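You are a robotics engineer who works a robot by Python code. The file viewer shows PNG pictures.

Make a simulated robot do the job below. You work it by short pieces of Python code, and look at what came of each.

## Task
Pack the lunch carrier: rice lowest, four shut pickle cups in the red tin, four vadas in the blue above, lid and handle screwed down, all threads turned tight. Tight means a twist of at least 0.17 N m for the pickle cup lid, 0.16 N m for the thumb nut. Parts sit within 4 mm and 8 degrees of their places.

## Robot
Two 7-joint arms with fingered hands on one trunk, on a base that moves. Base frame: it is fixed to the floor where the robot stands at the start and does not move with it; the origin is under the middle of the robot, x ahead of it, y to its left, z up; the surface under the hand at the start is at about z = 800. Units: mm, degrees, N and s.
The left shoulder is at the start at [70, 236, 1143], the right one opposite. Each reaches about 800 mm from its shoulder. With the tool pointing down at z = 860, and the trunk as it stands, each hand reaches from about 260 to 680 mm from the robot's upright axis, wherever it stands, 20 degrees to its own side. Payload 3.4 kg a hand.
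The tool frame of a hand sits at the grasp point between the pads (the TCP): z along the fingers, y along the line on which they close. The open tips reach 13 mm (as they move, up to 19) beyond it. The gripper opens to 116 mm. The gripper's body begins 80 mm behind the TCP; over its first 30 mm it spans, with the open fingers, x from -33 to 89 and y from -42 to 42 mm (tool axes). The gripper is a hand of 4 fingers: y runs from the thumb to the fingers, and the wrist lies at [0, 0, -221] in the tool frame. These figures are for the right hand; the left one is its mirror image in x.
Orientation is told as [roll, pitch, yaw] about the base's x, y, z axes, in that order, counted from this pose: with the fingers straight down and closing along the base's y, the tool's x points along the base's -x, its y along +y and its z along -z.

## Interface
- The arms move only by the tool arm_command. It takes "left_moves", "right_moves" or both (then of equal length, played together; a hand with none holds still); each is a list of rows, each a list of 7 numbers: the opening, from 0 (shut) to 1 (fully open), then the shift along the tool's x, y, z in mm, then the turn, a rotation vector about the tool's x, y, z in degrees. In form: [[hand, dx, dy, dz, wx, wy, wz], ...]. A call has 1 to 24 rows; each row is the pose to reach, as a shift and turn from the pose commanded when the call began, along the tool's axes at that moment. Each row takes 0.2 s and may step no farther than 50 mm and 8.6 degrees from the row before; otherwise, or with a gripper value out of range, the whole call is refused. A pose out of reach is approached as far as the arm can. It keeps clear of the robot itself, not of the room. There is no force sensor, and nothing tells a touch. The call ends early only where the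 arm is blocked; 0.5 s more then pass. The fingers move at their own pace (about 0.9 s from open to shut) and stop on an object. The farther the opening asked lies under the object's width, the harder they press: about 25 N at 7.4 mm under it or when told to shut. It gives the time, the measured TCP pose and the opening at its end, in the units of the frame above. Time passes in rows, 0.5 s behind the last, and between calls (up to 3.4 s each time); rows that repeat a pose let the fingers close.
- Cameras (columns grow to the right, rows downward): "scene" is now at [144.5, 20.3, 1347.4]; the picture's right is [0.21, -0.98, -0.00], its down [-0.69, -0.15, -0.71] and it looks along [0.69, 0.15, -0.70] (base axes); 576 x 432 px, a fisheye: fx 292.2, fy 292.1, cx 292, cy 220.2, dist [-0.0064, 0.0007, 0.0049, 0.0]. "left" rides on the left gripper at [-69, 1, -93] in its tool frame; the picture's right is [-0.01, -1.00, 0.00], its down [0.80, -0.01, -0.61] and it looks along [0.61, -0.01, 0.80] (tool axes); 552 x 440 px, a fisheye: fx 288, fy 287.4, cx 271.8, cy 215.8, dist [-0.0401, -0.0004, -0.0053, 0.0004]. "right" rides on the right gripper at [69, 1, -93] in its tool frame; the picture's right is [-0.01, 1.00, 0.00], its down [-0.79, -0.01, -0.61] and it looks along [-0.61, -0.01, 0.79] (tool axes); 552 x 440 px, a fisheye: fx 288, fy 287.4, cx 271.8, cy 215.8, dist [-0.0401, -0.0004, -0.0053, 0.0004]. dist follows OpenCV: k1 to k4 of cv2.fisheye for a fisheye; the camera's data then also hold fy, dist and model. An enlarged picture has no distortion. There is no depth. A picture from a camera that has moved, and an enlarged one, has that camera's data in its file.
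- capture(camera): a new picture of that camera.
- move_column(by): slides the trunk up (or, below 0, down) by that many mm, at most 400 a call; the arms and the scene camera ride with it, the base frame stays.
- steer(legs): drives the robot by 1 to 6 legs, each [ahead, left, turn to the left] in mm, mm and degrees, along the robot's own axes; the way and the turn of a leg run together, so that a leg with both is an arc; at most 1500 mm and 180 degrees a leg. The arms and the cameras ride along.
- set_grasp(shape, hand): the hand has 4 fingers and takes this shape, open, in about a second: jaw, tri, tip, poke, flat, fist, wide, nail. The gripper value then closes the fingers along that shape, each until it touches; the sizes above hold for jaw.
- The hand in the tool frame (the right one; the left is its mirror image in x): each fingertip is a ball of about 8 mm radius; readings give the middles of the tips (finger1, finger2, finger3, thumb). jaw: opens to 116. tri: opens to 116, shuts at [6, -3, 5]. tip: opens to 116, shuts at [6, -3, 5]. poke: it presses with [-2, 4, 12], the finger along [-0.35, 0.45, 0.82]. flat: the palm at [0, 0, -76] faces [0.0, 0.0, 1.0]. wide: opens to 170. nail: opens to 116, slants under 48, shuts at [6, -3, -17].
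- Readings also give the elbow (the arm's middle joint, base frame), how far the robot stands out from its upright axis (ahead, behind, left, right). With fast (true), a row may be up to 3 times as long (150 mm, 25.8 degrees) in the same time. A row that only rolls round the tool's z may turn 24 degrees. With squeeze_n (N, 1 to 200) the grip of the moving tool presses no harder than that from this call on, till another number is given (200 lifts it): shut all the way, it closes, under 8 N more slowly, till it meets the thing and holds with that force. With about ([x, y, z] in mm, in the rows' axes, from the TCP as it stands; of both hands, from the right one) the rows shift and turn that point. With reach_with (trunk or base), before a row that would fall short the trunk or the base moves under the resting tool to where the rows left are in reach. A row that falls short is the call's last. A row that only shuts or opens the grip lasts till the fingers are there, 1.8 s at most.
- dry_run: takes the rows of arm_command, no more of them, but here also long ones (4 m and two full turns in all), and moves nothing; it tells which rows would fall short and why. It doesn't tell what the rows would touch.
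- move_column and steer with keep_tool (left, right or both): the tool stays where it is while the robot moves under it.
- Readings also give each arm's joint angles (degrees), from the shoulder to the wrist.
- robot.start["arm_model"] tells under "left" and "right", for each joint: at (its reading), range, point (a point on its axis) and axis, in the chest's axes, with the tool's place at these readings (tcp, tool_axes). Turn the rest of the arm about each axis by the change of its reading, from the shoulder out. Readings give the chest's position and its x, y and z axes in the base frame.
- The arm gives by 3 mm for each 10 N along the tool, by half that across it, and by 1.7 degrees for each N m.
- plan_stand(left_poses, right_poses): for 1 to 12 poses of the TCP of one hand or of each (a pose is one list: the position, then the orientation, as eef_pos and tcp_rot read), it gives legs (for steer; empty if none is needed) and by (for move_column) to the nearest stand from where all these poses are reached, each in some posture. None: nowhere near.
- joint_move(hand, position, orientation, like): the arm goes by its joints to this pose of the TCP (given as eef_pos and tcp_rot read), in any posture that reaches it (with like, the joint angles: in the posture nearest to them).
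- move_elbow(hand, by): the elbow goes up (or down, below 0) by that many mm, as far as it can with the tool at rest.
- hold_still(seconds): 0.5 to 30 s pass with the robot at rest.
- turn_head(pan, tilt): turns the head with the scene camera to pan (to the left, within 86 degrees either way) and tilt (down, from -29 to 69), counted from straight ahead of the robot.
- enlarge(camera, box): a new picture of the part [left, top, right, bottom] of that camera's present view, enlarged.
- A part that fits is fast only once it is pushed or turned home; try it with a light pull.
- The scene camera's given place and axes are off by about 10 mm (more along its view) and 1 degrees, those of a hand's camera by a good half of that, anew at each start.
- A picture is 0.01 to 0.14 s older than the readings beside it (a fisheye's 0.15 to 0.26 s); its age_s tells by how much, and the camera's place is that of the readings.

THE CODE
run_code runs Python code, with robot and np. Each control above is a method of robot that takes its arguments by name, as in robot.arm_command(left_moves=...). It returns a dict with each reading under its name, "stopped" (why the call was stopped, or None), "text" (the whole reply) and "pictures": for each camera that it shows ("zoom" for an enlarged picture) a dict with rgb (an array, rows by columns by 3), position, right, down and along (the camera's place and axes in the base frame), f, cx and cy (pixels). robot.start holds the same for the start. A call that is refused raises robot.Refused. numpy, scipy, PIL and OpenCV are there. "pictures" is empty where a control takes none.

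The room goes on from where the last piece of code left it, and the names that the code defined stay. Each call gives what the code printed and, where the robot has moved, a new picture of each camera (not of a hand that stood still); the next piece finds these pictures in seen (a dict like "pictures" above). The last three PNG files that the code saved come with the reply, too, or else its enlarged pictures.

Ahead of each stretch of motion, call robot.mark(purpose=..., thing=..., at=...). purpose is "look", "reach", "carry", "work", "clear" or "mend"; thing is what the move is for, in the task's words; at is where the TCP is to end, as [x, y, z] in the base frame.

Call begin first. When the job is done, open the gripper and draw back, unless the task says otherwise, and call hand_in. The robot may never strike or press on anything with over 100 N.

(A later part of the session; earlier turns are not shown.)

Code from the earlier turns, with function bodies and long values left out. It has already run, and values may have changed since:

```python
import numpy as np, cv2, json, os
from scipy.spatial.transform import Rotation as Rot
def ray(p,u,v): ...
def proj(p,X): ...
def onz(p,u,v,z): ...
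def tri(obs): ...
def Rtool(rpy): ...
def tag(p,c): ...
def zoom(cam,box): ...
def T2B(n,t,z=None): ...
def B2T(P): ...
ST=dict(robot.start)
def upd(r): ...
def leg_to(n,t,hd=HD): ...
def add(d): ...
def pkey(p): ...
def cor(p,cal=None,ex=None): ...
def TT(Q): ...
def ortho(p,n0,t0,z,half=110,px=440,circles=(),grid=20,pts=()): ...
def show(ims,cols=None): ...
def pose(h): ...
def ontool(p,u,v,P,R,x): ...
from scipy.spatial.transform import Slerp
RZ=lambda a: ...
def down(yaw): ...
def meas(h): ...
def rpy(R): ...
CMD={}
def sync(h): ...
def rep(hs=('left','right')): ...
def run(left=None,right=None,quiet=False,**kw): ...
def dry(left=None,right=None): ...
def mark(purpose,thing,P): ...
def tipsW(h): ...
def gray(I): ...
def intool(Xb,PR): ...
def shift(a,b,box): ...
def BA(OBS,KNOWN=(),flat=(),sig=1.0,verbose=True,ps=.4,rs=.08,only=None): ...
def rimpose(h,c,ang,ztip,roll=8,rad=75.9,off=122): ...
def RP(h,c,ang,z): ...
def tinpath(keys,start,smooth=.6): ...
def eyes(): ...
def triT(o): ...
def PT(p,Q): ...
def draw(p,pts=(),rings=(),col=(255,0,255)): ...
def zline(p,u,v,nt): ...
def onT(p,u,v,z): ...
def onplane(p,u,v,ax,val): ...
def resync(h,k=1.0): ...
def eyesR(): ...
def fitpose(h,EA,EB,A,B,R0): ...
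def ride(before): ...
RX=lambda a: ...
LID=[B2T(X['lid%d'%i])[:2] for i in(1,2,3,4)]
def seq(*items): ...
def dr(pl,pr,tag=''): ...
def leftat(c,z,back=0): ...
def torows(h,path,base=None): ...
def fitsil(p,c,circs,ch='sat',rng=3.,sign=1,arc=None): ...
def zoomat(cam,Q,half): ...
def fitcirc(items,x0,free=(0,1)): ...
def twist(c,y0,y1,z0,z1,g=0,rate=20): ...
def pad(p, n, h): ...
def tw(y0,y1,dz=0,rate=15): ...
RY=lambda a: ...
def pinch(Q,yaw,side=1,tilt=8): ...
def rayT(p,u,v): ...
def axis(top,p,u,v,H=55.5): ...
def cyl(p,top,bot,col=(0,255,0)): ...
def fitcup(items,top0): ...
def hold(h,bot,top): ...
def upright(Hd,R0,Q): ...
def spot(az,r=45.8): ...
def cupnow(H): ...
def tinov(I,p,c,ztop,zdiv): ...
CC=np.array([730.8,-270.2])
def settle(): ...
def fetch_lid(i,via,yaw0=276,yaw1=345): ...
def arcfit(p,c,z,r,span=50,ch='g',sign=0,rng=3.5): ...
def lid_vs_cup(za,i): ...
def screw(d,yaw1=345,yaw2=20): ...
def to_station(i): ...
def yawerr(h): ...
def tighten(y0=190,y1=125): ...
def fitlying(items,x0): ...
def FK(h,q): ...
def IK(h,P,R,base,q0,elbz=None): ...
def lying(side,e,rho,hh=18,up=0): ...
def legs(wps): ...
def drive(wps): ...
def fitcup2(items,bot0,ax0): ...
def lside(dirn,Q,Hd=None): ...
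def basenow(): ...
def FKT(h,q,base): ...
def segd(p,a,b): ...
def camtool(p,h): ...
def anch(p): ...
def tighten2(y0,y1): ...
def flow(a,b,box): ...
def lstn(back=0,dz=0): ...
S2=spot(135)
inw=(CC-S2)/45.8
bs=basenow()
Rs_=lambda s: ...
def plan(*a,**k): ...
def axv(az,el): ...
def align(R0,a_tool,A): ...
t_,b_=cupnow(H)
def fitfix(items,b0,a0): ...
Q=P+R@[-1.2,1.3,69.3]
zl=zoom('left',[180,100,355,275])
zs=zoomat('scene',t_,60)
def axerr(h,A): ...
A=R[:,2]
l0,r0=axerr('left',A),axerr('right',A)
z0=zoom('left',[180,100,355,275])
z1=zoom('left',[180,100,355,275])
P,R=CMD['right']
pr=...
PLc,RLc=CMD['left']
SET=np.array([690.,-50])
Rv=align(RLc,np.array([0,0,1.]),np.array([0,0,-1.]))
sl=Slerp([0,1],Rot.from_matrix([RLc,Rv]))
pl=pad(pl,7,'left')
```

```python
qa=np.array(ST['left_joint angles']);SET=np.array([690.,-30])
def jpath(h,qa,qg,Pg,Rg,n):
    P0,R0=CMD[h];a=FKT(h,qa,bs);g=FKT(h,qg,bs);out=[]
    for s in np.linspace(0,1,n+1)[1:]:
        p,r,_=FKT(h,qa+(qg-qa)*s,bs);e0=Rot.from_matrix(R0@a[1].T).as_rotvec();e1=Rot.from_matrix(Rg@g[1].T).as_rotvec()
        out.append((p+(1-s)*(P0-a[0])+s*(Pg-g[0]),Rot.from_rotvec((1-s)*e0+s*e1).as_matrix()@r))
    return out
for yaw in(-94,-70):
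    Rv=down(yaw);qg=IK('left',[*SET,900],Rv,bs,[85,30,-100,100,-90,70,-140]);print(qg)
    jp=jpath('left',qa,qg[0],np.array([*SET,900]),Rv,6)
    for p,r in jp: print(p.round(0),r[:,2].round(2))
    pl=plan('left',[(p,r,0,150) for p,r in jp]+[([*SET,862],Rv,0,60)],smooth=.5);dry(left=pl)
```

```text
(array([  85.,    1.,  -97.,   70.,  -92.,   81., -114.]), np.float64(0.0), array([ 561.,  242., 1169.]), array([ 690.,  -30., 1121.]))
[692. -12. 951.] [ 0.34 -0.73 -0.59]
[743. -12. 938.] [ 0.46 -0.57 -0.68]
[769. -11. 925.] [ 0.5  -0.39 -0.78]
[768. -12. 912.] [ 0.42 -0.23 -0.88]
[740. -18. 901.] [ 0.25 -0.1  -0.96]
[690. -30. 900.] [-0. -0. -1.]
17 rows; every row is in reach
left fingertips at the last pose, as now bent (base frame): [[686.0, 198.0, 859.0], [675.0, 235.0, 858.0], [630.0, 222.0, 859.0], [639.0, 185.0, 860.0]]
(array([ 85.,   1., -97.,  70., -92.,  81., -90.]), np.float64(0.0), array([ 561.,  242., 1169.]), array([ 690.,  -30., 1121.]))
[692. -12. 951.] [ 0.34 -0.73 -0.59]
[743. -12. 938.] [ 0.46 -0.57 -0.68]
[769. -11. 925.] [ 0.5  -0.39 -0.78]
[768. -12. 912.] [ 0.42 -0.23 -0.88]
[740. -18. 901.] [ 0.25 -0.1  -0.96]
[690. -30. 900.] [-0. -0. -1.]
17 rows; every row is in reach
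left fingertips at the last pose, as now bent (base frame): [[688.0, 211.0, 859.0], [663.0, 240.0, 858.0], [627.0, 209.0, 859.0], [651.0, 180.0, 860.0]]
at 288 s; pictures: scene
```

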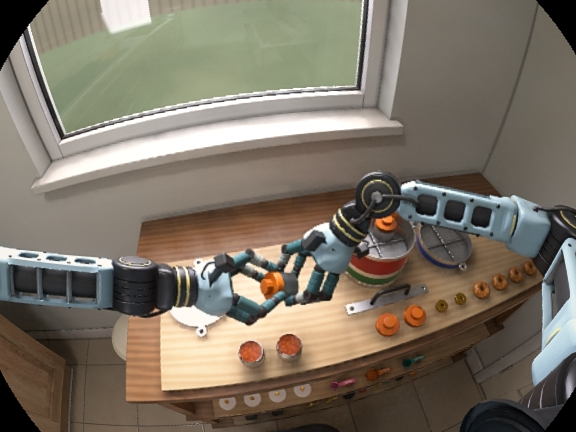

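```python
SET=np.array([722.,-35]);Rv=down(-85);qg=IK('left',[*SET,900],Rv,bs,[85,30,-100,100,-90,70,-140])
jp=jpath('left',qa,qg[0],np.array([*SET,900]),Rv,6)
pos=[(675,-12,955),(715,-15,942),(735,-20,928),(738,-26,914),(730,-32,900),(*SET,885)]
pl=plan('left',[(p,r,0,150) for p,(_,r) in zip(pos,jp)]+[([*SET,861],Rv,0,60)],smooth=.5);pl=pad(pl,7,'left')
r=dry(left=pl,right=pr)
if 'every row' in r['text']:
    mark('mend','pickle cup',[*SET,854])
    run(left=pl,right=pr,quiet=True);settle();rep();print(ST['left_fingertips'])
    zl=zoom('left',[180,100,355,275]);zs=zoomat('scene',[*SET,835],60);show([zl['rgb'],zs['rgb']])
```

```text
22 rows; every row is in reach
left fingertips at the last pose, as now bent (base frame): [[720.0, 210.0, 857.0], [702.0, 243.0, 857.0], [660.0, 223.0, 858.0], [675.0, 189.0, 859.0]]
right fingertips at the last pose, as now bent (base frame): [[666.0, -27.0, 1065.0], [632.0, -9.0, 1065.0], [666.0, 39.0, 1065.0], [694.0, 16.0, 1065.0]]
left at [721.9 -35.1 860.9] [ -0.4  -0.3 -85. ] err [-0.1 -0.1 -0.1] [-0.33  0.37 -0.  ] w 36.7 j [90, -7, -115, 56, -74, 69, -114]
right at [ 625.5 -225.  1070.1] [  0.   -0.2 124.5] err [ 0.5 -0.   0.1] [ 0.16  0.11 -0.5 ] w 33.5 j [100, 64, -82, 116, -79, 103, 18]
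[[-19.7, 25.0, 4.1], [18.9, 23.0, 3.7], [19.9, -23.8, 3.9], [-18.8, -25.7, 4.4]]
at 297 s; pictures: scene, right, left, v088.png
```

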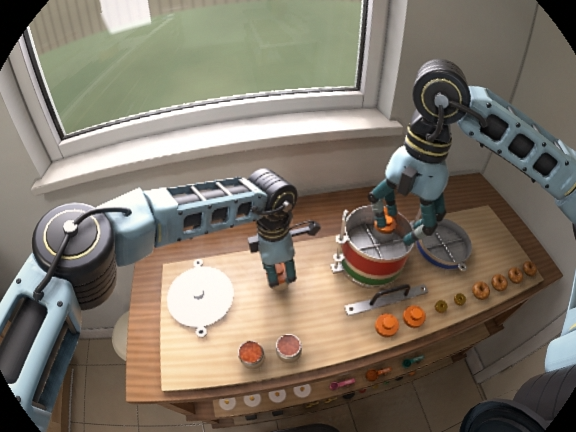

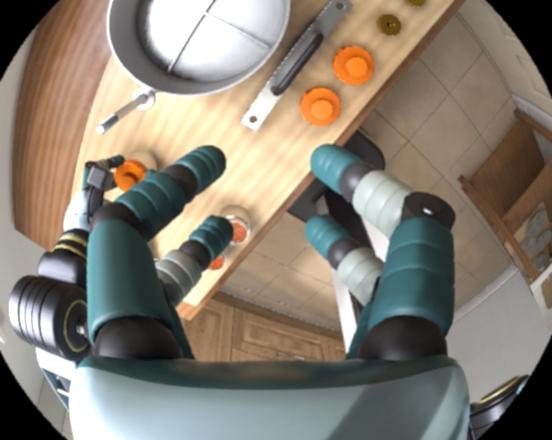

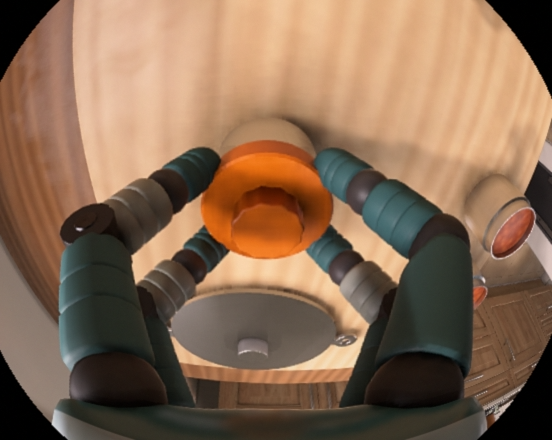

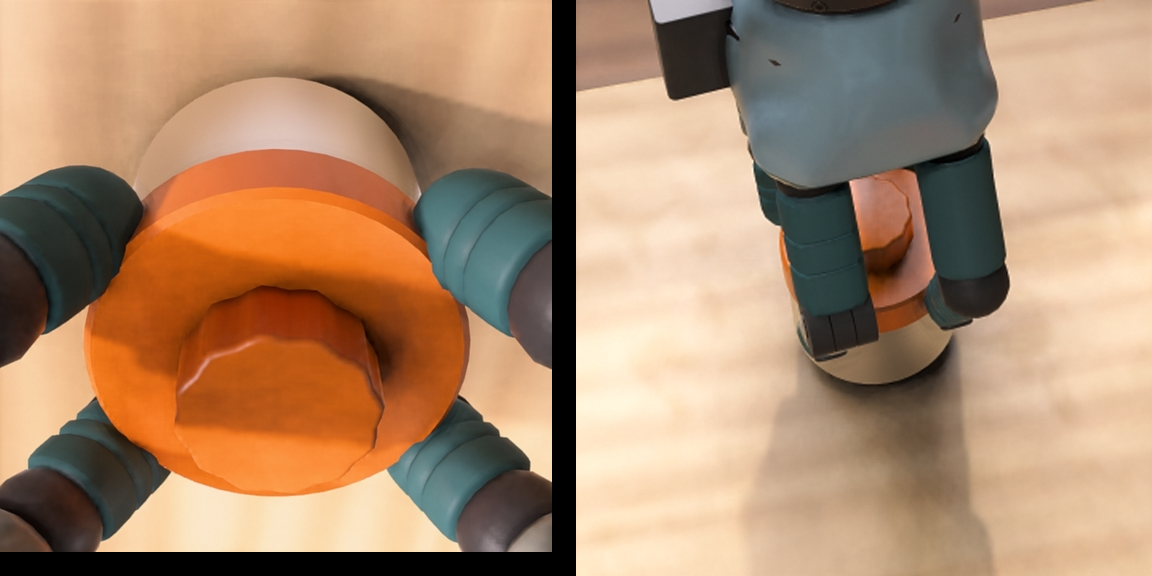

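```python
P,R=CMD['left'];Q=np.array([P[0],P[1],853.3])
mark('mend','pickle cup',Q)
run(left=plan('left',[(Q,None,0,25)],smooth=.3)+[(Q,R,.3),(Q,R,.48),(Q,R,.5)])
STN=np.array([735.,-45]);ZC=935.;LD=-66
HLn=(np.array([-19,0,4.7])+14*np.array([np.cos(np.radians(8)),0,-np.sin(np.radians(8))]),np.array([-np.cos(np.radians(8)),0,np.sin(np.radians(8))]))
PK,RK=lside(LD,[742,172,ZC],HLn)
qa=np.array(ST['left_joint angles']);qg=IK('left',PK,RK,bs,[60,60,-95,100,-130,-40,-70]);print(qg,IK('left',*lstn(),bs,qg[0]))
jp=jpath('left',qa,qg[0],PK,RK,7)
for p,r in jp: print(p.round(0),r[:,2].round(2))
pos=[Q+[0,5,45],(740,10,915),(750,45,925),(755,80,930),(755,115,932),(750,145,932),PK]
pl=plan('left',[(Q+[0,0,32],None,.5,90)]+[(p,r,.55,200) for p,(_,r) in zip(pos,jp)],smooth=.4)
K=np.array([*SET,878.]);Pk,Rk=pinch(K,125,side=-1,tilt=3)
pr=plan('right',[([680,-120,980],Rk,.28,200),(Pk+[0,0,25],Rk,.27,170),(Pk,Rk,.27,60)],smooth=.5);pr=pad(pr,len(pl)-len(pr)+1,'right')
print(len(pl),len(pr));dry(left=pl,right=pr)
```

```text
left at [722.2 -36.5 852.9] [ -0.4  -0.3 -85. ] err [ 0.2 -1.5 -0.4] [-0.33  0.37 -0.  ] w 57.7 j [89, -8, -116, 54, -75, 69, -115]
(array([  40.,   54.,  -75.,   80., -164.,  -52.,  -48.]), np.float64(0.0), array([ 414.,  474., 1061.]), array([652., 374., 899.])) (array([  58.,   29., -101.,   81., -122.,  -37.,  -85.]), np.float64(0.0), array([ 502.,  375., 1057.]), array([645., 157., 899.]))
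[773. -38. 828.] [ 0.18 -0.24 -0.95]
[818. -27. 822.] [ 0.37 -0.43 -0.82]
[851.  -0. 833.] [ 0.53 -0.57 -0.63]
[863.  40. 855.] [ 0.64 -0.67 -0.39]
[850.  87. 883.] [ 0.66 -0.74 -0.16]
[808. 132. 910.] [ 0.58 -0.82  0.03]
[741. 174. 930.] [ 0.4  -0.9   0.14]
18 19
19 rows; every row is in reach
left fingertips at the last pose, as now bent (base frame): [[663.0, 443.0, 948.0], [666.0, 440.0, 911.0], [613.0, 388.0, 911.0], [610.0, 392.0, 949.0]]
right fingertips at the last pose, as now bent (base frame): [[707.0, 175.0, 881.0], [676.0, 197.0, 878.0], [705.0, 238.0, 879.0], [735.0, 216.0, 880.0]]
at 299 s; pictures: scene, left
```

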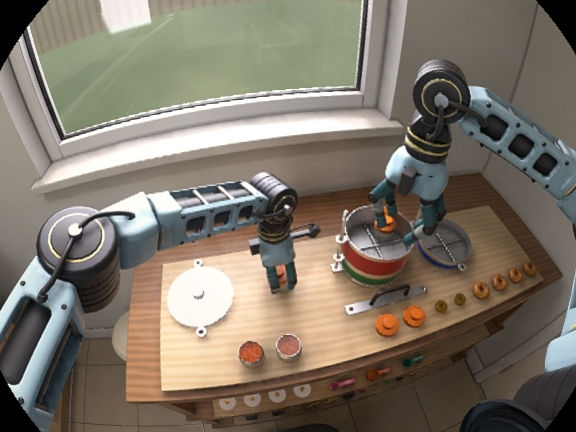

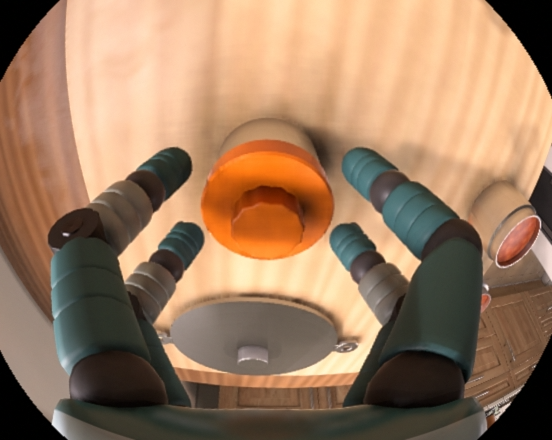

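```python
def rodgap(h,path,cup=None,tipy=30):
    sx=1 if h=='right' else -1
    S=[((72*sx,0,-93),28),((-45*sx,0,-122),24),((0,0,-100),45),((0,0,-150),40),((0,0,-221),55)]
    for x in(-19,19):
        for s in(-1,1): S+=[((x,s*tipy,5),10),((x,s*(tipy+13),-15),10),((x,s*(tipy+26),-36),12),((x,s*(tipy+12),-58),12)]
    if cup is not None: S+=[(cup[0]+cup[1]*hh,27) for hh in(20,30)]+[(cup[0]+[x,y,0],4) for x,y in 22*np.c_[np.cos(np.arange(12)*np.pi/6),np.sin(np.arange(12)*np.pi/6)]]
    best=(1e9,)
    for i,(p,r,g) in enumerate(path):
        for k,(c,rad) in enumerate(S):
            w=p+r@np.array(c,float)
            for nm,ro in(('L',(731.4,-178)),('R',(732.3,-363.9))):
                d=segd(w,np.array([*ro,810.]),np.array([*ro,1000.]))-rad-4
                if d<best[0]: best=(round(d,1),'row',i,nm,'part',np.round(c).tolist())
    return best
pr=plan('right',[([665,-95,1000],Rk,.28,200),(Pk+[0,0,30],Rk,.27,170),(Pk,Rk,.27,60)],smooth=.5);pr=pad(pr,len(pl)-len(pr)+2,'right')
print(rodgap('right',pr,tipy=25),rodgap('left',pl,tipy=40))
for (a,_,_),(b_,_,_) in zip(pl+[pl[-1]]*2,pr): print(int(np.linalg.norm(a-b_)),end=' ')
if rodgap('right',pr,tipy=25)[0]>20:
    mark('reach','pickle cup',Pk-[0,0,15])
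    run(left=pl,right=pr,quiet=True);settle();rep();print(tipsW('right'))
    za=zoom('right',[190,130,355,295]);zl=zoomat('left',[*SET,860],45);show([za['rgb'],zl['rgb']])
```

```text
(np.float64(40.3), 'row', 14, 'L', 'part', [72, 0, -93]) (np.float64(39.3), 'row', 0, 'L', 'part', [-72, 0, -93])
300 291 283 279 279 284 295 298 288 265 242 222 208 203 203 211 221 227 228 228 left at [739.6 174.7 927.2] [-177.8  -81.9  112. ] err [-1.6  0.8 -2.3] [-0.21  0.24  0.18] w 63.1 j [43, 56, -78, 81, -160, -52, -50]
right at [734.3 -49.9 884.4] [  0.    2.8 124.8] err [1.6 0.4 0.7] [ 0.16  0.11 -0.2 ] w 31.6 j [84, 22, -97, 80, -97, 81, 24]
[[725.5 -79.6 880.9]
 [703.9 -47.7 878.3]
 [743.6 -20.9 879.8]
 [764.3 -51.4 880.7]]
at 305 s; pictures: scene, right, left, v089.png
```

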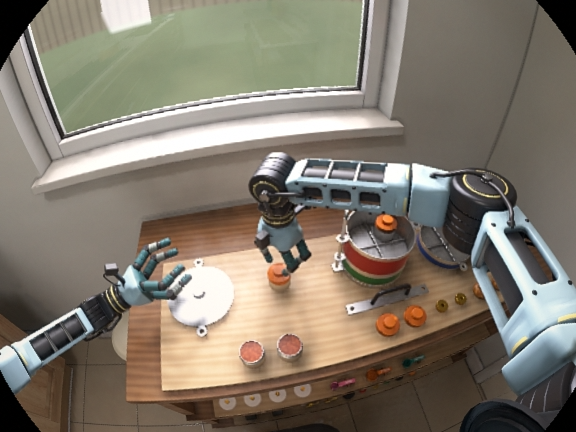

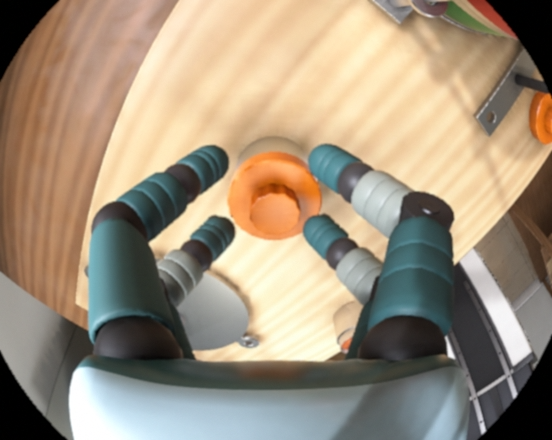

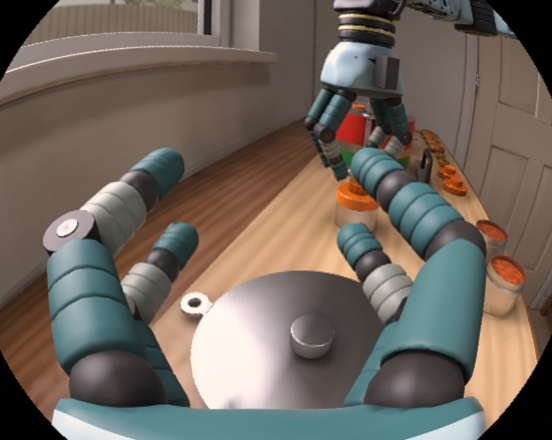

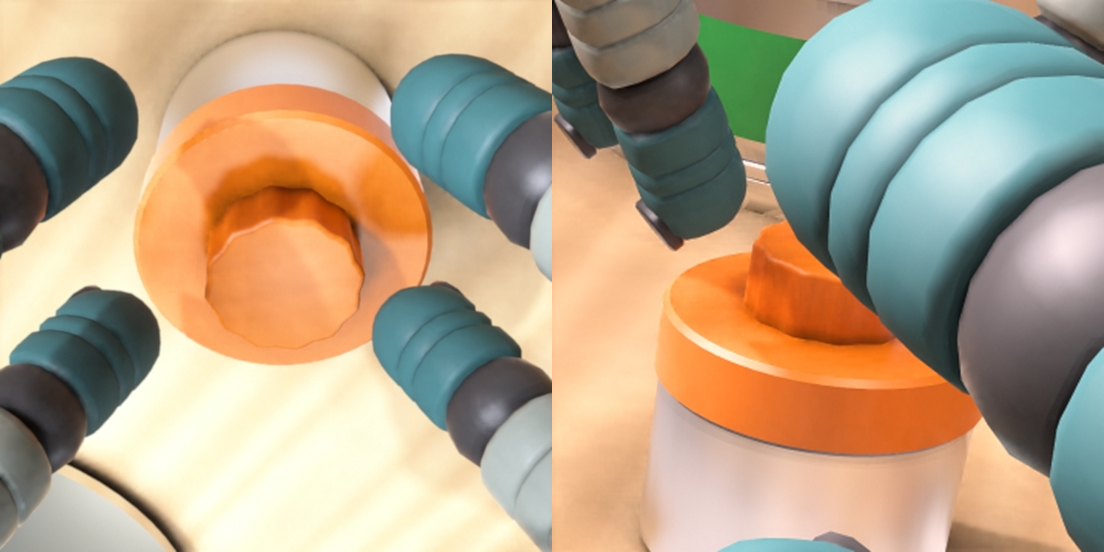

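```python
zq=anch(za);P,R=meas('right')
k1=onT(zq,284,284,864.3);print(k1,fitcirc([(zq,[(135,235),(432,238),(284,364)],-1,25.7),(zq,[(284,84)],-12,25.7)],[*SET,853]),fitcirc([(zq,[(135,235),(432,238),(284,364)],-1,25.7),(zq,[(284,84)],-12,25.7)],[*SET,853],free=(0,1,2)))
T=tipsW('right');m=T[1:3].mean(0);print('pair',m,PT(zq,T).round(0),'offset in tool',(R.T@(k1-m)).round(1))
show([draw(zq,pts=list(T))])
```

```text
[722.2 -37.7 864.3] (array([721.53, -37.07, 853.  ]), np.float64(0.27)) (array([721.94, -37.62, 854.15]), np.float64(0.01))
pair [723.75 -34.3  879.05] [[455. 117.]
 [422. 346.]
 [105. 353.]
 [ 74. 128.]] offset in tool [ 1.2  3.2 14.8]
at 305 s; pictures: v090.png
```

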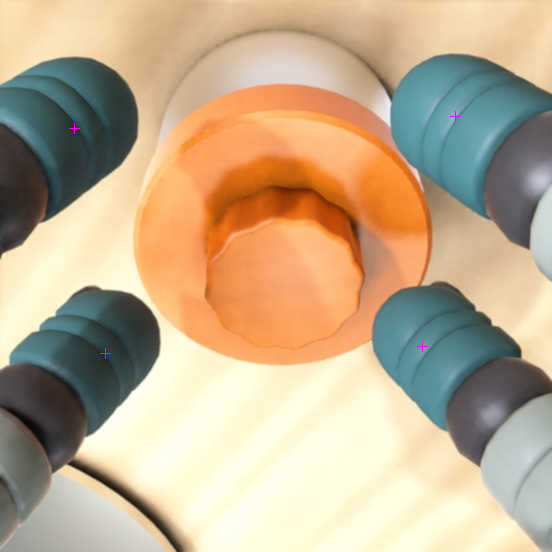

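```python
P,R=CMD['right'];Q=P+R@[.3,2.7,0];Q[2]=P[2]-17.7
mark('reach','pickle cup',Q)
run(right=plan('right',[(Q+[0,0,9],None,.24,30),(Q,None,.24,20)],smooth=.3));print(tipsW('right'),ST['right_fingertips'])
za=zoom('right',[190,130,355,295]);zl=zoomat('left',[*SET,860],45);zs=zoomat('scene',[*SET,860],45);show([za['rgb'],zl['rgb'],zs['rgb']])
```

```text
right at [732.9 -52.  870.2] [ -0.2   2.7 124.7] err [2.2 0.2 4.2] [ 0.36  0.01 -0.29] w 28.9 j [83, 22, -97, 80, -98, 80, 24]
[[725.9 -80.2 866.5]
 [705.  -48.7 865.1]
 [741.  -23.9 864.9]
 [761.1 -54.2 867.2]] [[19.0, 21.9, 4.5], [-18.8, 21.1, 4.1], [-18.7, -22.6, 4.5], [17.7, -21.9, 3.9]]
at 307 s; pictures: scene, right, v091.png
```

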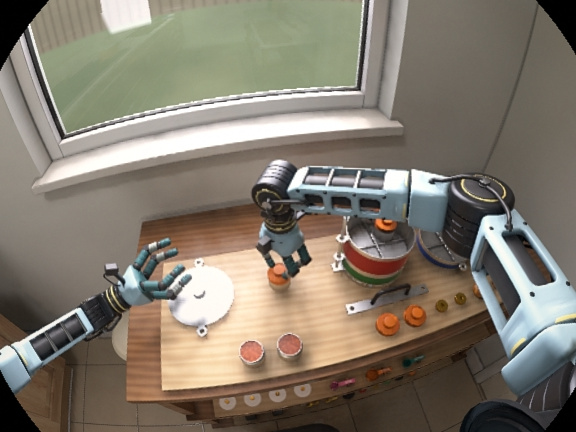

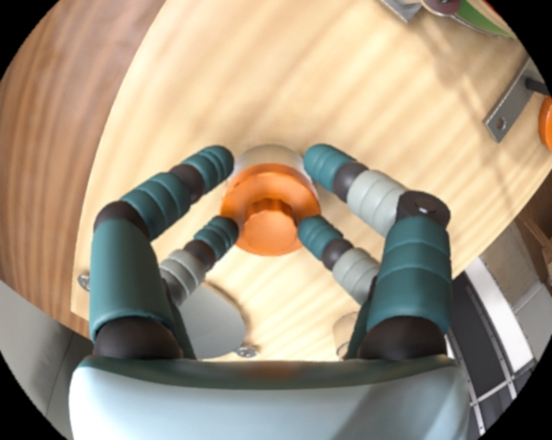

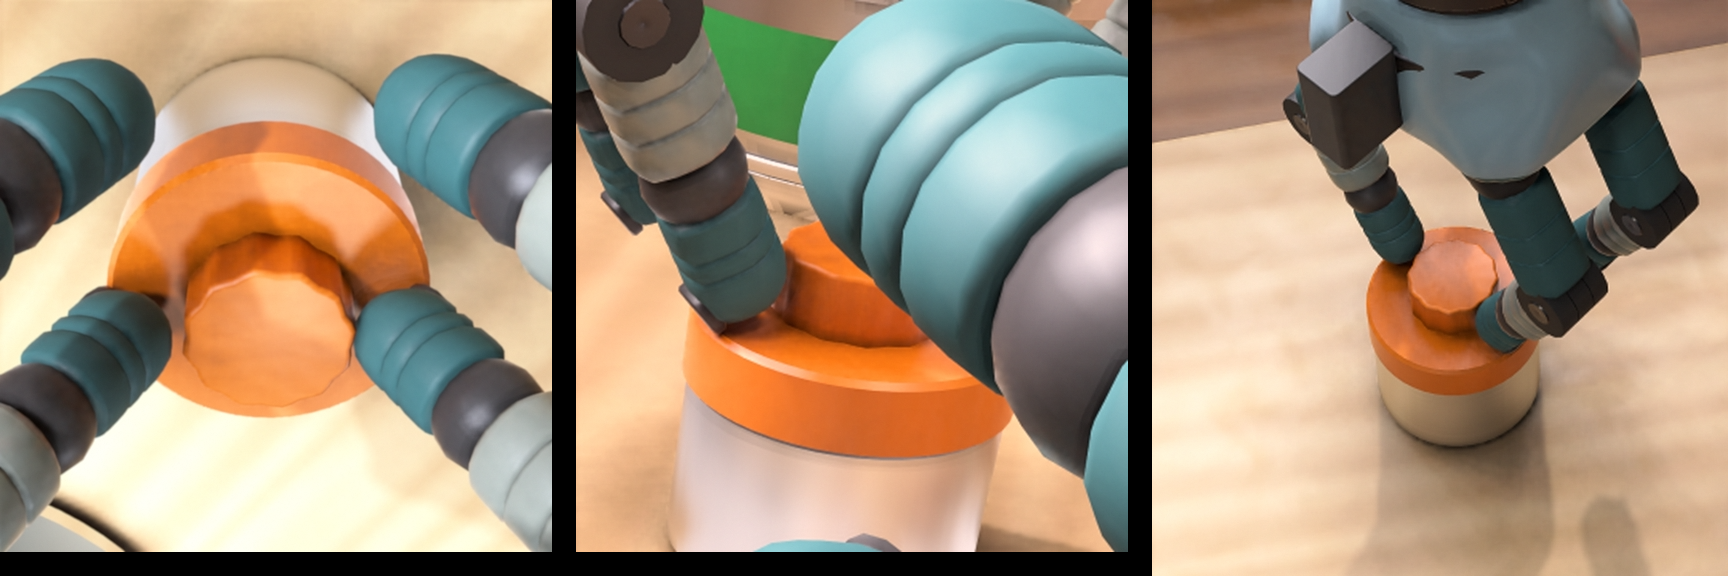

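```python
P,R=CMD['right'];Q=P+R@[0,.6,0];Q[2]=P[2]+1.8
run(right=[(Q,R,.24),(Q,R,.24),(Q,R,.1),(Q,R,.1),(Q,R,.1)]);print(ST['right_fingertips'])
zl0=zoomat('left',[*SET,860],45);za0=zoom('right',[190,130,355,295])
mark('carry','pickle cup',Q+[0,0,14])
run(right=plan('right',[(Q+[0,0,14],None,.1,30)],smooth=.3));print(ST['right_fingertips'],tipsW('right'))
za=zoom('right',[190,130,355,295]);zl=zoomat('left',[*SET,860],45);zs=zoomat('scene',[*SET,860],45);show([zl0['rgb'],zl['rgb'],za0['rgb'],za['rgb']],2);show([zs['rgb']])
```

```text
right at [732.5 -51.9 870.4] [-1.000e-01  2.700e+00  1.247e+02] err [2.3 0.5 2.6] [ 0.3   0.09 -0.3 ] w 16.7 j [83, 22, -97, 80, -98, 80, 24]
[[17.8, 4.5, -0.7], [-18.5, 18.3, 3.9], [-19.2, -17.1, 3.7], [18.2, -8.2, 0.8]]
right at [731.2 -52.3 881. ] [1.000e-01 3.000e+00 1.248e+02] err [ 1.   0.2 -0.8] [-0.06  0.08 -0.21] w 16.7 j [84, 22, -97, 81, -97, 81, 24]
[[18.9, 4.7, -0.6], [-18.5, 18.3, 3.9], [-19.2, -17.1, 3.7], [16.7, -7.3, 1.1]] [[738.1 -70.5 882.6]
 [705.8 -47.7 876.2]
 [734.4 -27.  876.3]
 [746.8 -61.9 880.8]]
at 310 s; pictures: scene, right, v092.png, v093.png
```

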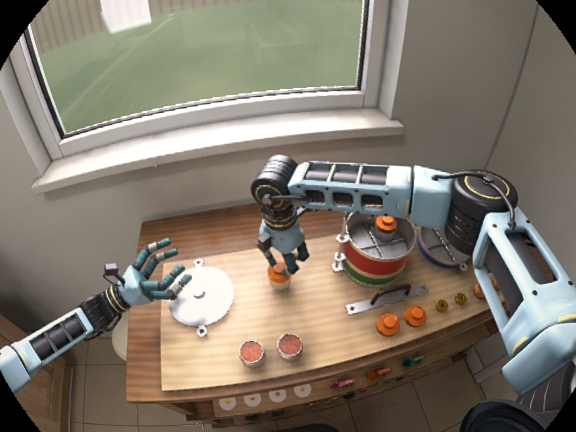

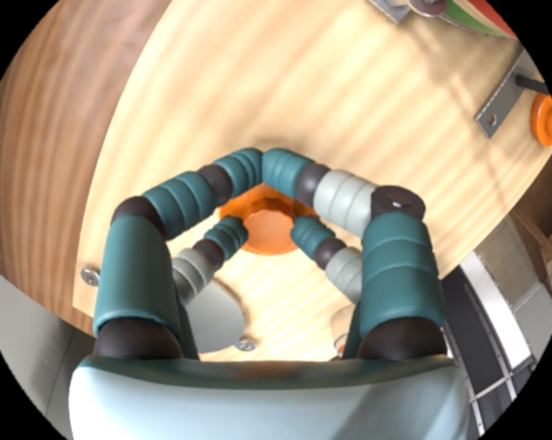

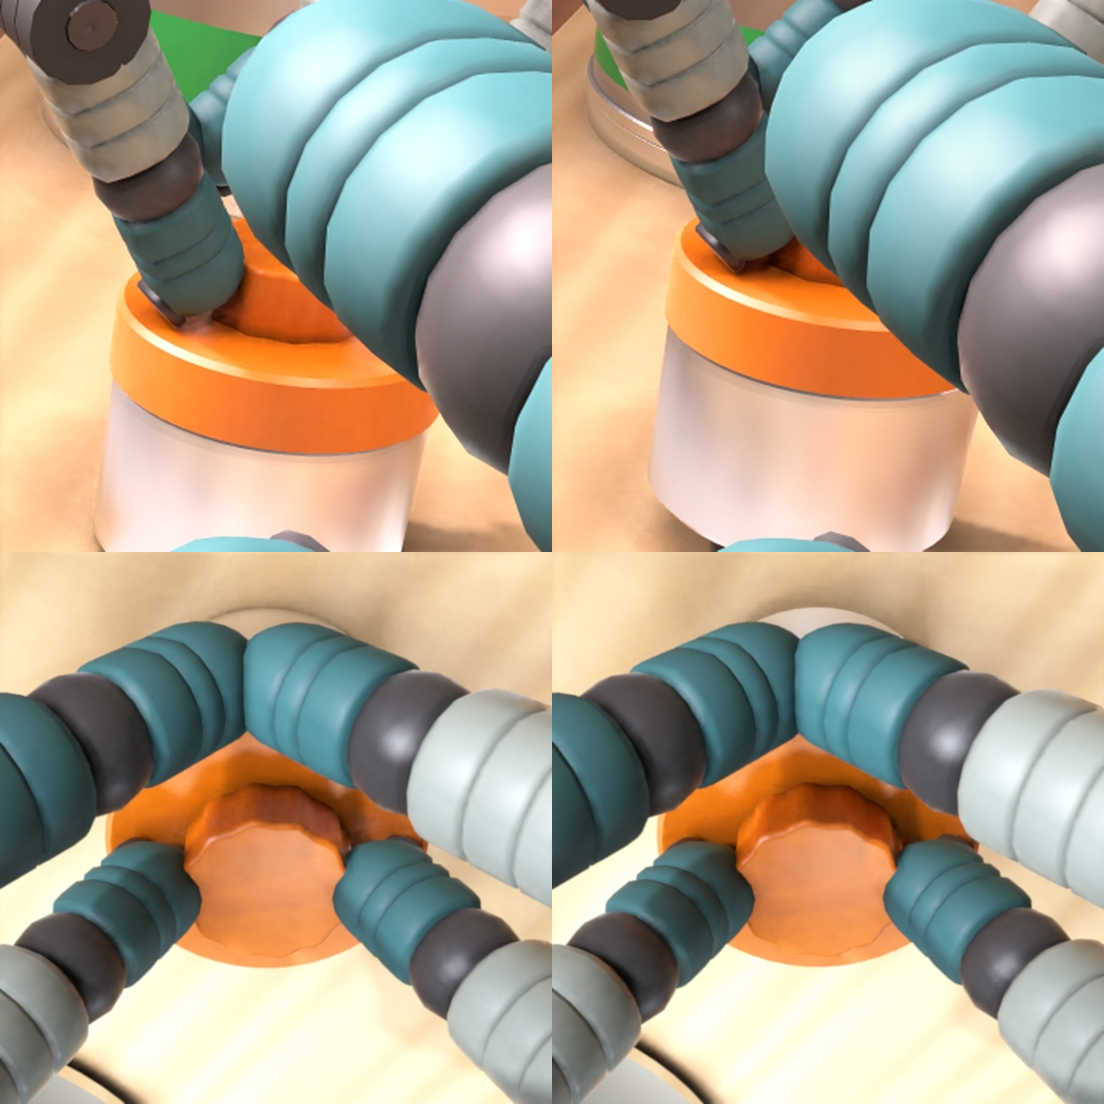

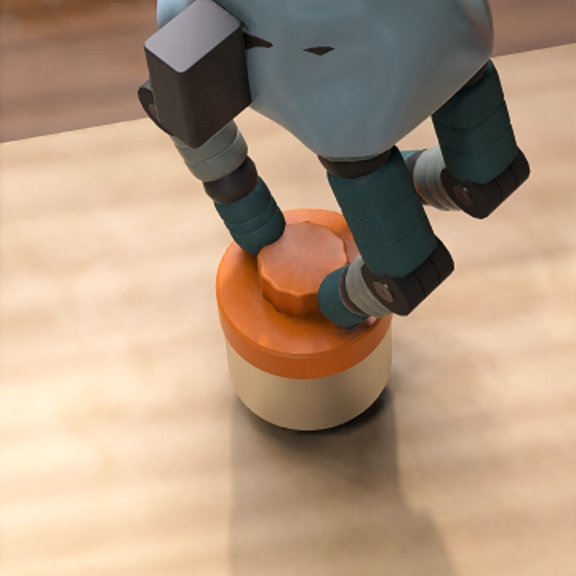

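```python
R=CMD['right'][1]
H=(R.T@(R@np.array([-19,.3,3.8])*[1,1,0]-[0,0,61.4]),R.T@np.array([0,0,1.]));print(H)
resync('right',.5)
def at(Q,R=None): 
    R=CMD['right'][1] if R is None else R;return np.array(Q,float)-R@H[0]
pr=plan('right',[(at([710,-55,865]),None,None,90),(at([685,-125,938]),None,None,140),(at([676,-195,944]),None,None,140),(at([*(S2+2*inw),938]),None,None,80)],smooth=.6)
print(rodgap('right',pr,H,tipy=21),[ (p+r@H[0]).round(0).tolist() for p,r,g in pr]);dry(right=pr)
if rodgap('right',pr,H,tipy=21)[0]>15:
    mark('carry','pickle cup',at([*S2,866.3]))
    run(right=pr,quiet=True);settle();rep(['right']);print(ST['right_fingertips'])
    t_,b_=cupnow(H);print(t_.round(1),b_.round(1),S2)
    zs=zoomat('scene',[*CC,940],105);za=zoom('right',[110,0,430,320])
    show([cyl(zs,t_,b_),draw(anch(za),rings=[([*CC,927.5],77),([*spot(315),910.3],26)])])
```

```text
(array([-21.96278164,   0.3       ,  60.33324143]), array([ 5.23359562e-02, -2.42861287e-17, -9.98629535e-01]))
(np.float64(-0.2), 'row', 9, 'L', 'part', [19, -21, 5]) [[719.0, -38.0, 823.0], [717.0, -41.0, 830.0], [715.0, -46.0, 843.0], [711.0, -55.0, 859.0], [706.0, -67.0, 876.0], [700.0, -83.0, 894.0], [694.0, -100.0, 912.0], [688.0, -120.0, 927.0], [683.0, -142.0, 937.0], [680.0, -166.0, 941.0], [680.0, -188.0, 942.0], [683.0, -206.0, 942.0], [689.0, -220.0, 941.0], [695.0, -230.0, 939.0], [698.0, -237.0, 938.0], [700.0, -239.0, 938.0]]
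16 rows; every row is in reach
right fingertips at the last pose, as now bent (base frame): [[768.0, -8.0, 1002.0], [729.0, 2.0, 995.0], [749.0, 31.0, 995.0], [773.0, 1.0, 1000.0]]
at 310 s; pictures: scene
```

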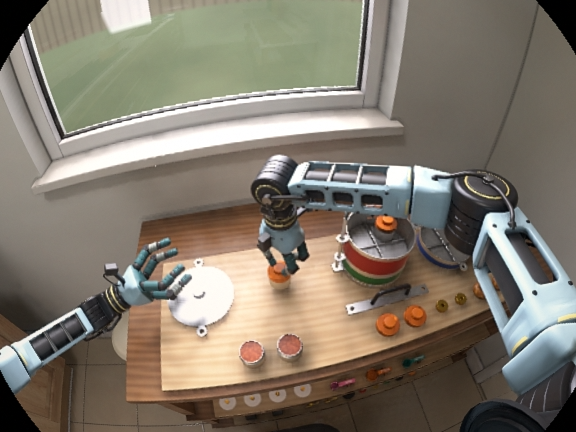

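```python
pr=plan('right',[(at([702,-52,862]),None,None,90),(at([658,-125,938]),None,None,150),(at([652,-200,944]),None,None,150),(at([*(S2+2*inw),938]),None,None,80)],smooth=.6)
g=rodgap('right',pr,H,tipy=21);print(g);dry(right=pr)
if g[0]>15:
    mark('carry','pickle cup',at([*S2,866.3]))
    run(right=pr,quiet=True);settle();rep(['right']);print(ST['right_fingertips'])
    t_,b_=cupnow(H);print(t_.round(1),b_.round(1),S2)
    zs=zoomat('scene',[*CC,940],105);za=zoom('right',[110,0,430,320])
    show([cyl(zs,t_,b_),draw(anch(za),rings=[([*CC,927.5],77),([*spot(315),910.3],26)])])
```

```text
(np.float64(19.5), 'row', 8, 'L', 'part', [19, -34, -15])
16 rows; every row is in reach
right fingertips at the last pose, as now bent (base frame): [[768.0, -8.0, 1002.0], [729.0, 2.0, 995.0], [749.0, 31.0, 995.0], [773.0, 1.0, 1000.0]]
right at [ 710.5 -255.9  999.1] [-1.000e-01  2.800e+00  1.248e+02] err [-0.2 -1.3 -0.3] [ 0.22  0.03 -0.19] w 16.7 j [95, 57, -92, 98, -90, 93, 5]
[[18.9, 4.7, -0.6], [-18.5, 18.3, 3.9], [-19.2, -17.1, 3.7], [16.7, -7.3, 1.1]]
[ 699.5 -240.6  993.3] [ 699.5 -240.4  937.8] [ 698.2453841  -237.98452261]
at 315 s; pictures: scene, right, v094.png
```

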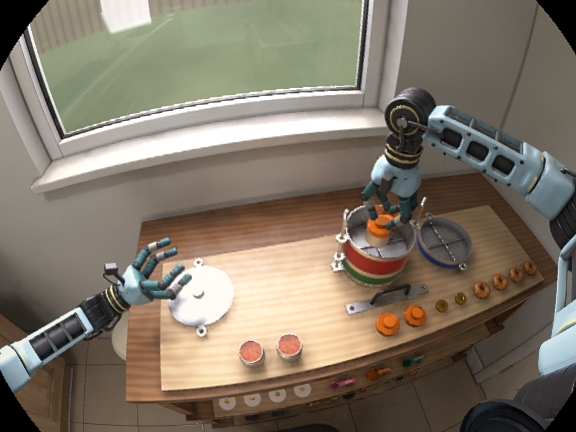

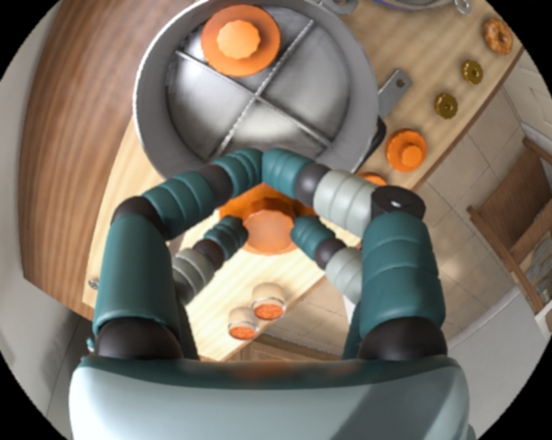

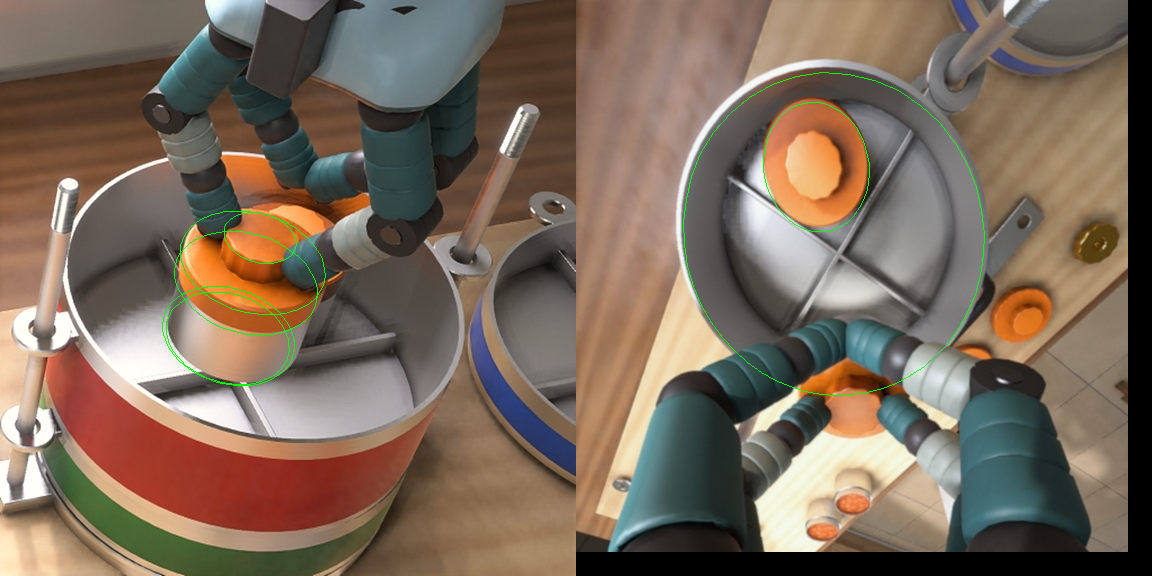

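```python
zq=anch(za);print('cross',onT(zq,261,256,876.5),CC,'knob1',onT(zq,236,166,921.7),spot(315))
resync('right',.6)
pr=plan('right',[(at([*(S2+1.5*inw),905]),None,None,60),(at([*(S2+.5*inw),872.5]),None,None,50)],smooth=.4);g=rodgap('right',pr,H,tipy=21);print(g,rodgap('right',pr,None,tipy=25))
if g[0]>4:
    run(right=pr,quiet=True);settle();rep(['right'])
    t_,b_=cupnow(H);print(t_.round(1),b_.round(1),S2)
    zs=zoomat('scene',[*CC,920],105);za=zoom('right',[130,0,410,280])
    show([cyl(zs,t_,b_),za['rgb']])
```

```text
cross [ 732.3 -269.6  876.5] [ 730.8 -270.2] knob1 [ 765.6 -303.9  921.7] [ 763.3546159  -302.41547739]
(np.float64(15.9), 'row', 7, 'L', 'part', [-19, -47, -36]) (np.float64(14.3), 'row', 7, 'L', 'part', [-19, -51, -36])
right at [ 708.3 -252.7  933.7] [-1.000e-01  2.800e+00  1.248e+02] err [-1.3  0.8 -0.2] [ 0.22  0.03 -0.19] w 16.7 j [89, 57, -94, 98, -95, 85, 6]
[ 697.3 -237.5  927.9] [ 697.3 -237.2  872.4] [ 698.2453841  -237.98452261]
at 318 s; pictures: scene, right, v095.png
```

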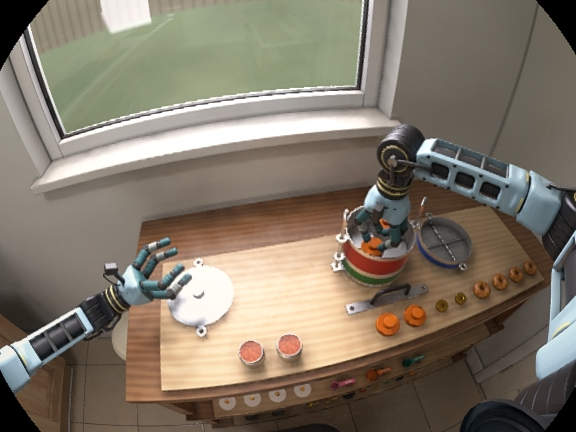

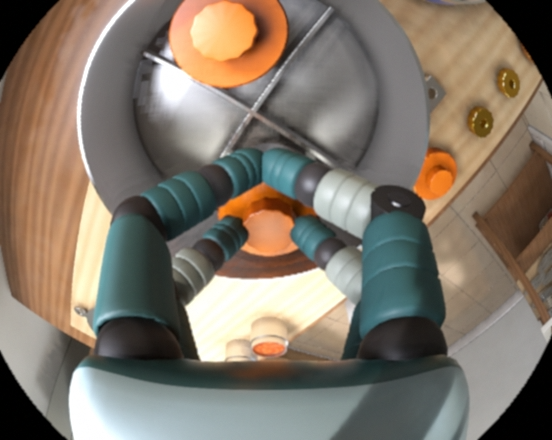

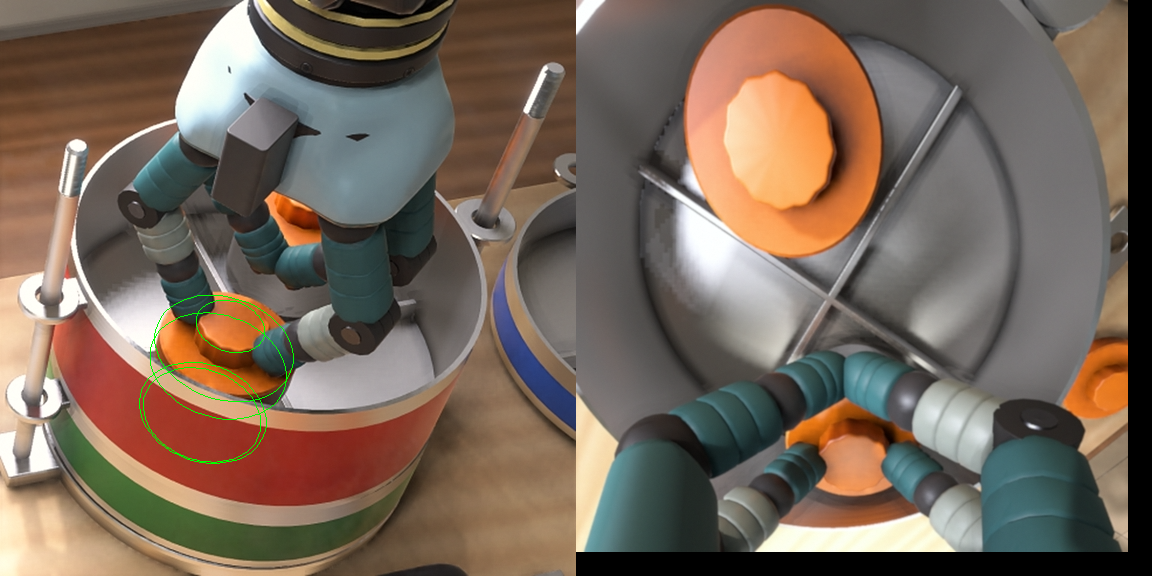

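```python
zq=anch(za);cx=onT(zq,254,298,876.5);kn=onT(zq,277,463,927.9);k1=onT(zq,202,138,921.7)
print(cx,kn,k1,'rel',(kn-cx)[:2],'want',S2-CC,'cup1 rel',(k1-cx)[:2])
print('scene knob',onT(zs,233,321,927.9),'rim',fitcirc([(zs,[(76,250),(486,280),(330,411),(160,384),(440,368),(130,140)],0,77.3)],[*CC,927.5]))
```

```text
[ 731.3 -270.4  876.5] [ 698.9 -238.9  927.9] [ 764.5 -304.5  921.7] rel [-32.4  31.5] want [-32.5546159   32.21547739] cup1 rel [ 33.2 -34.1]
scene knob [ 699.4 -239.4  927.9] rim (array([ 727.77, -267.31,  927.5 ]), np.float64(5.45))
at 318 s; pictures: none, as the robot has not moved
```

```python
P,R=CMD['right'];Q=P+[0,.5,-6.8]
mark('carry','pickle cup',Q)
run(right=plan('right',[(Q,None,None,25)],smooth=.3)+[(Q,R,.1)]);z0=zoom('right',[130,0,410,280])
mark('clear','pickle cup',Q+[0,0,85])
pr=[(Q,R,.2),(Q,R,.25),(Q,R,.25)]+plan('right',[(Q+[0,0,12],None,.25,40),(Q+[0,0,40],None,.25,100)],g0=.25,smooth=.3)
run(right=pr,quiet=True);rep(['right'])
za=zoom('right',[130,0,410,280]);zs=zoomat('scene',[*CC,920],105);show([z0['rgb'],za['rgb'],zs['rgb']])
```

```text
right at [ 707.7 -251.8  927. ] [-1.000e-01  2.800e+00  1.248e+02] err [-1.9  1.3 -0.1] [ 0.22  0.03 -0.19] w 16.7 j [88, 57, -94, 98, -95, 84, 6]
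right at [ 708.1 -251.2  968.9] [-1.000e-01  2.800e+00  1.248e+02] err [-1.5  1.9  1.8] [ 0.22  0.03 -0.19] w 27.6 j [91, 57, -92, 99, -92, 89, 6]
at 322 s; pictures: scene, right, v096.png
```

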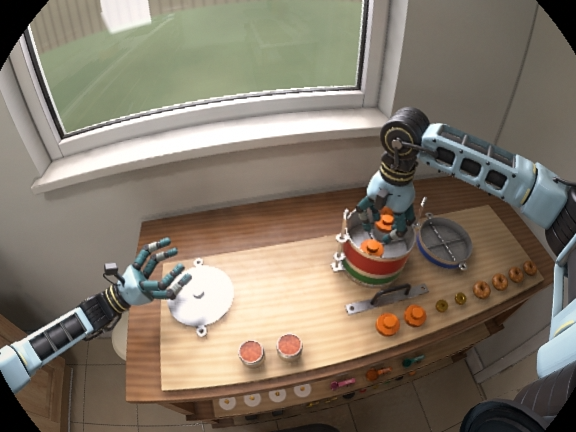

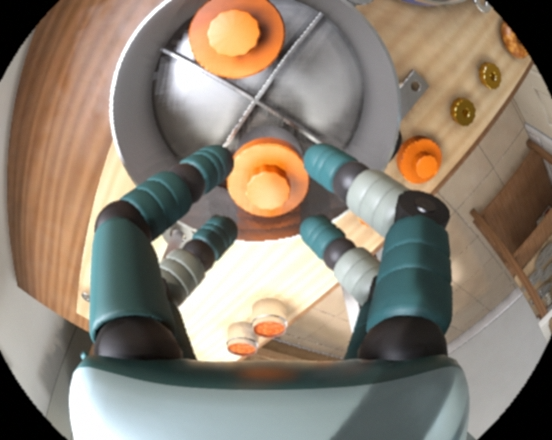

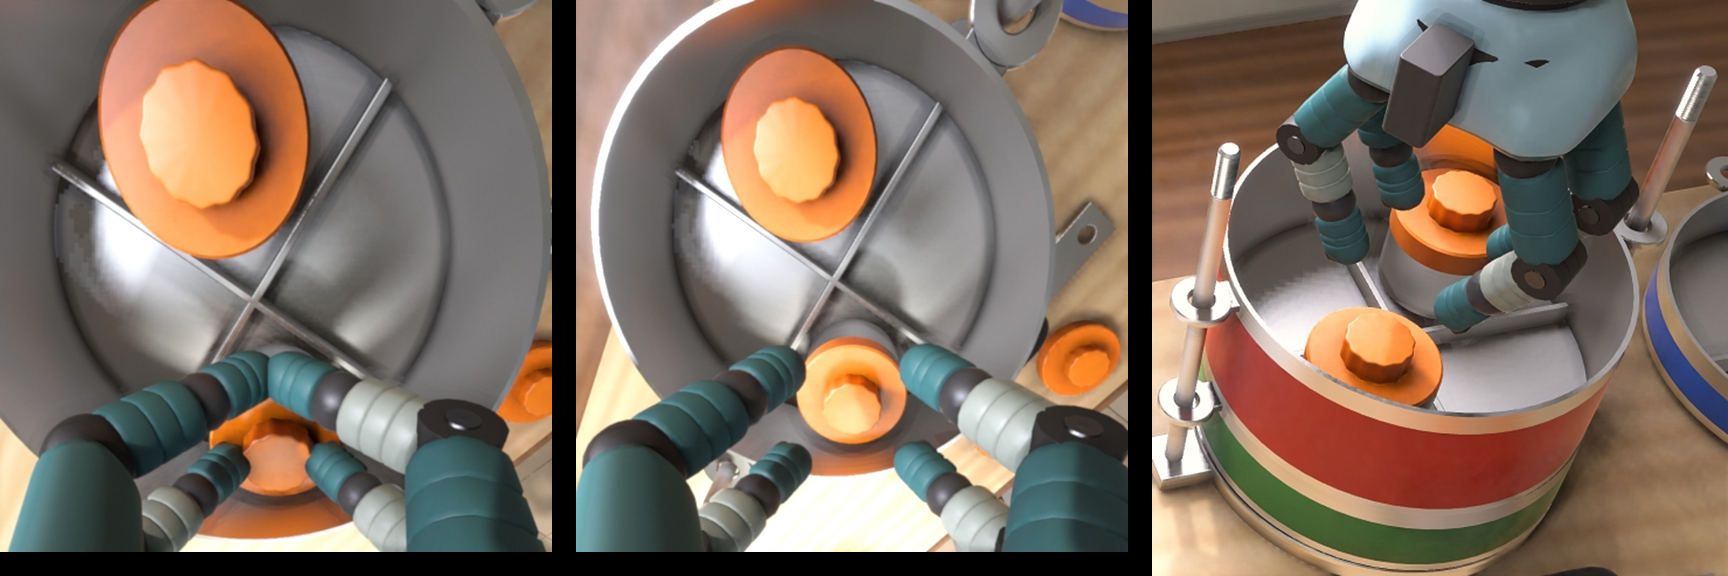

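```python
zq=anch(za);cx=onT(zq,259,281,876.5);kn=onT(zq,276,410,921.7);k1=onT(zq,220,149,921.7);print('cup2 off',(kn-cx)[:2]-(S2-CC),'cup1 off',(k1-cx)[:2]-(spot(315)-CC))
zs=zoomat('scene',[556,-277,820],70);print(onT(zs,*PT(zs,[*LID[2],832.5])[0],832.5));show([draw(zs,rings=[([*LID[2],832.5],12.7),([*LID[2],821],26),([*LID[3],832.5],12.7),([*LID[3],821],26)])])
via=[([695,-256,1002],down(137),.27,110),([615,-252,985],down(185),.38,150),([565,-245,925],down(232),.46,150)]
L=LID[2];pr=plan('right',via+[([*L,872],down(268),.48,150),([*L,838],down(276),.46,70),([*L,825],None,.44,30)]);print(rodgap('right',pr,None,tipy=28));dry(right=pr)
```

```text
cup2 off [0.3546159  0.78452261] cup1 off [ 1.6453841  -2.08452261]
[ 556.3 -242.   832.5]
(np.float64(12.5), 'row', 0, 'L', 'part', [-19, -54, -36])
25 rows; every row is in reach
right fingertips at the last pose, as now bent (base frame): [[616.0, -7.0, 821.0], [634.0, -40.0, 820.0], [592.0, -60.0, 820.0], [577.0, -27.0, 821.0]]
at 322 s; pictures: scene, v097.png
```

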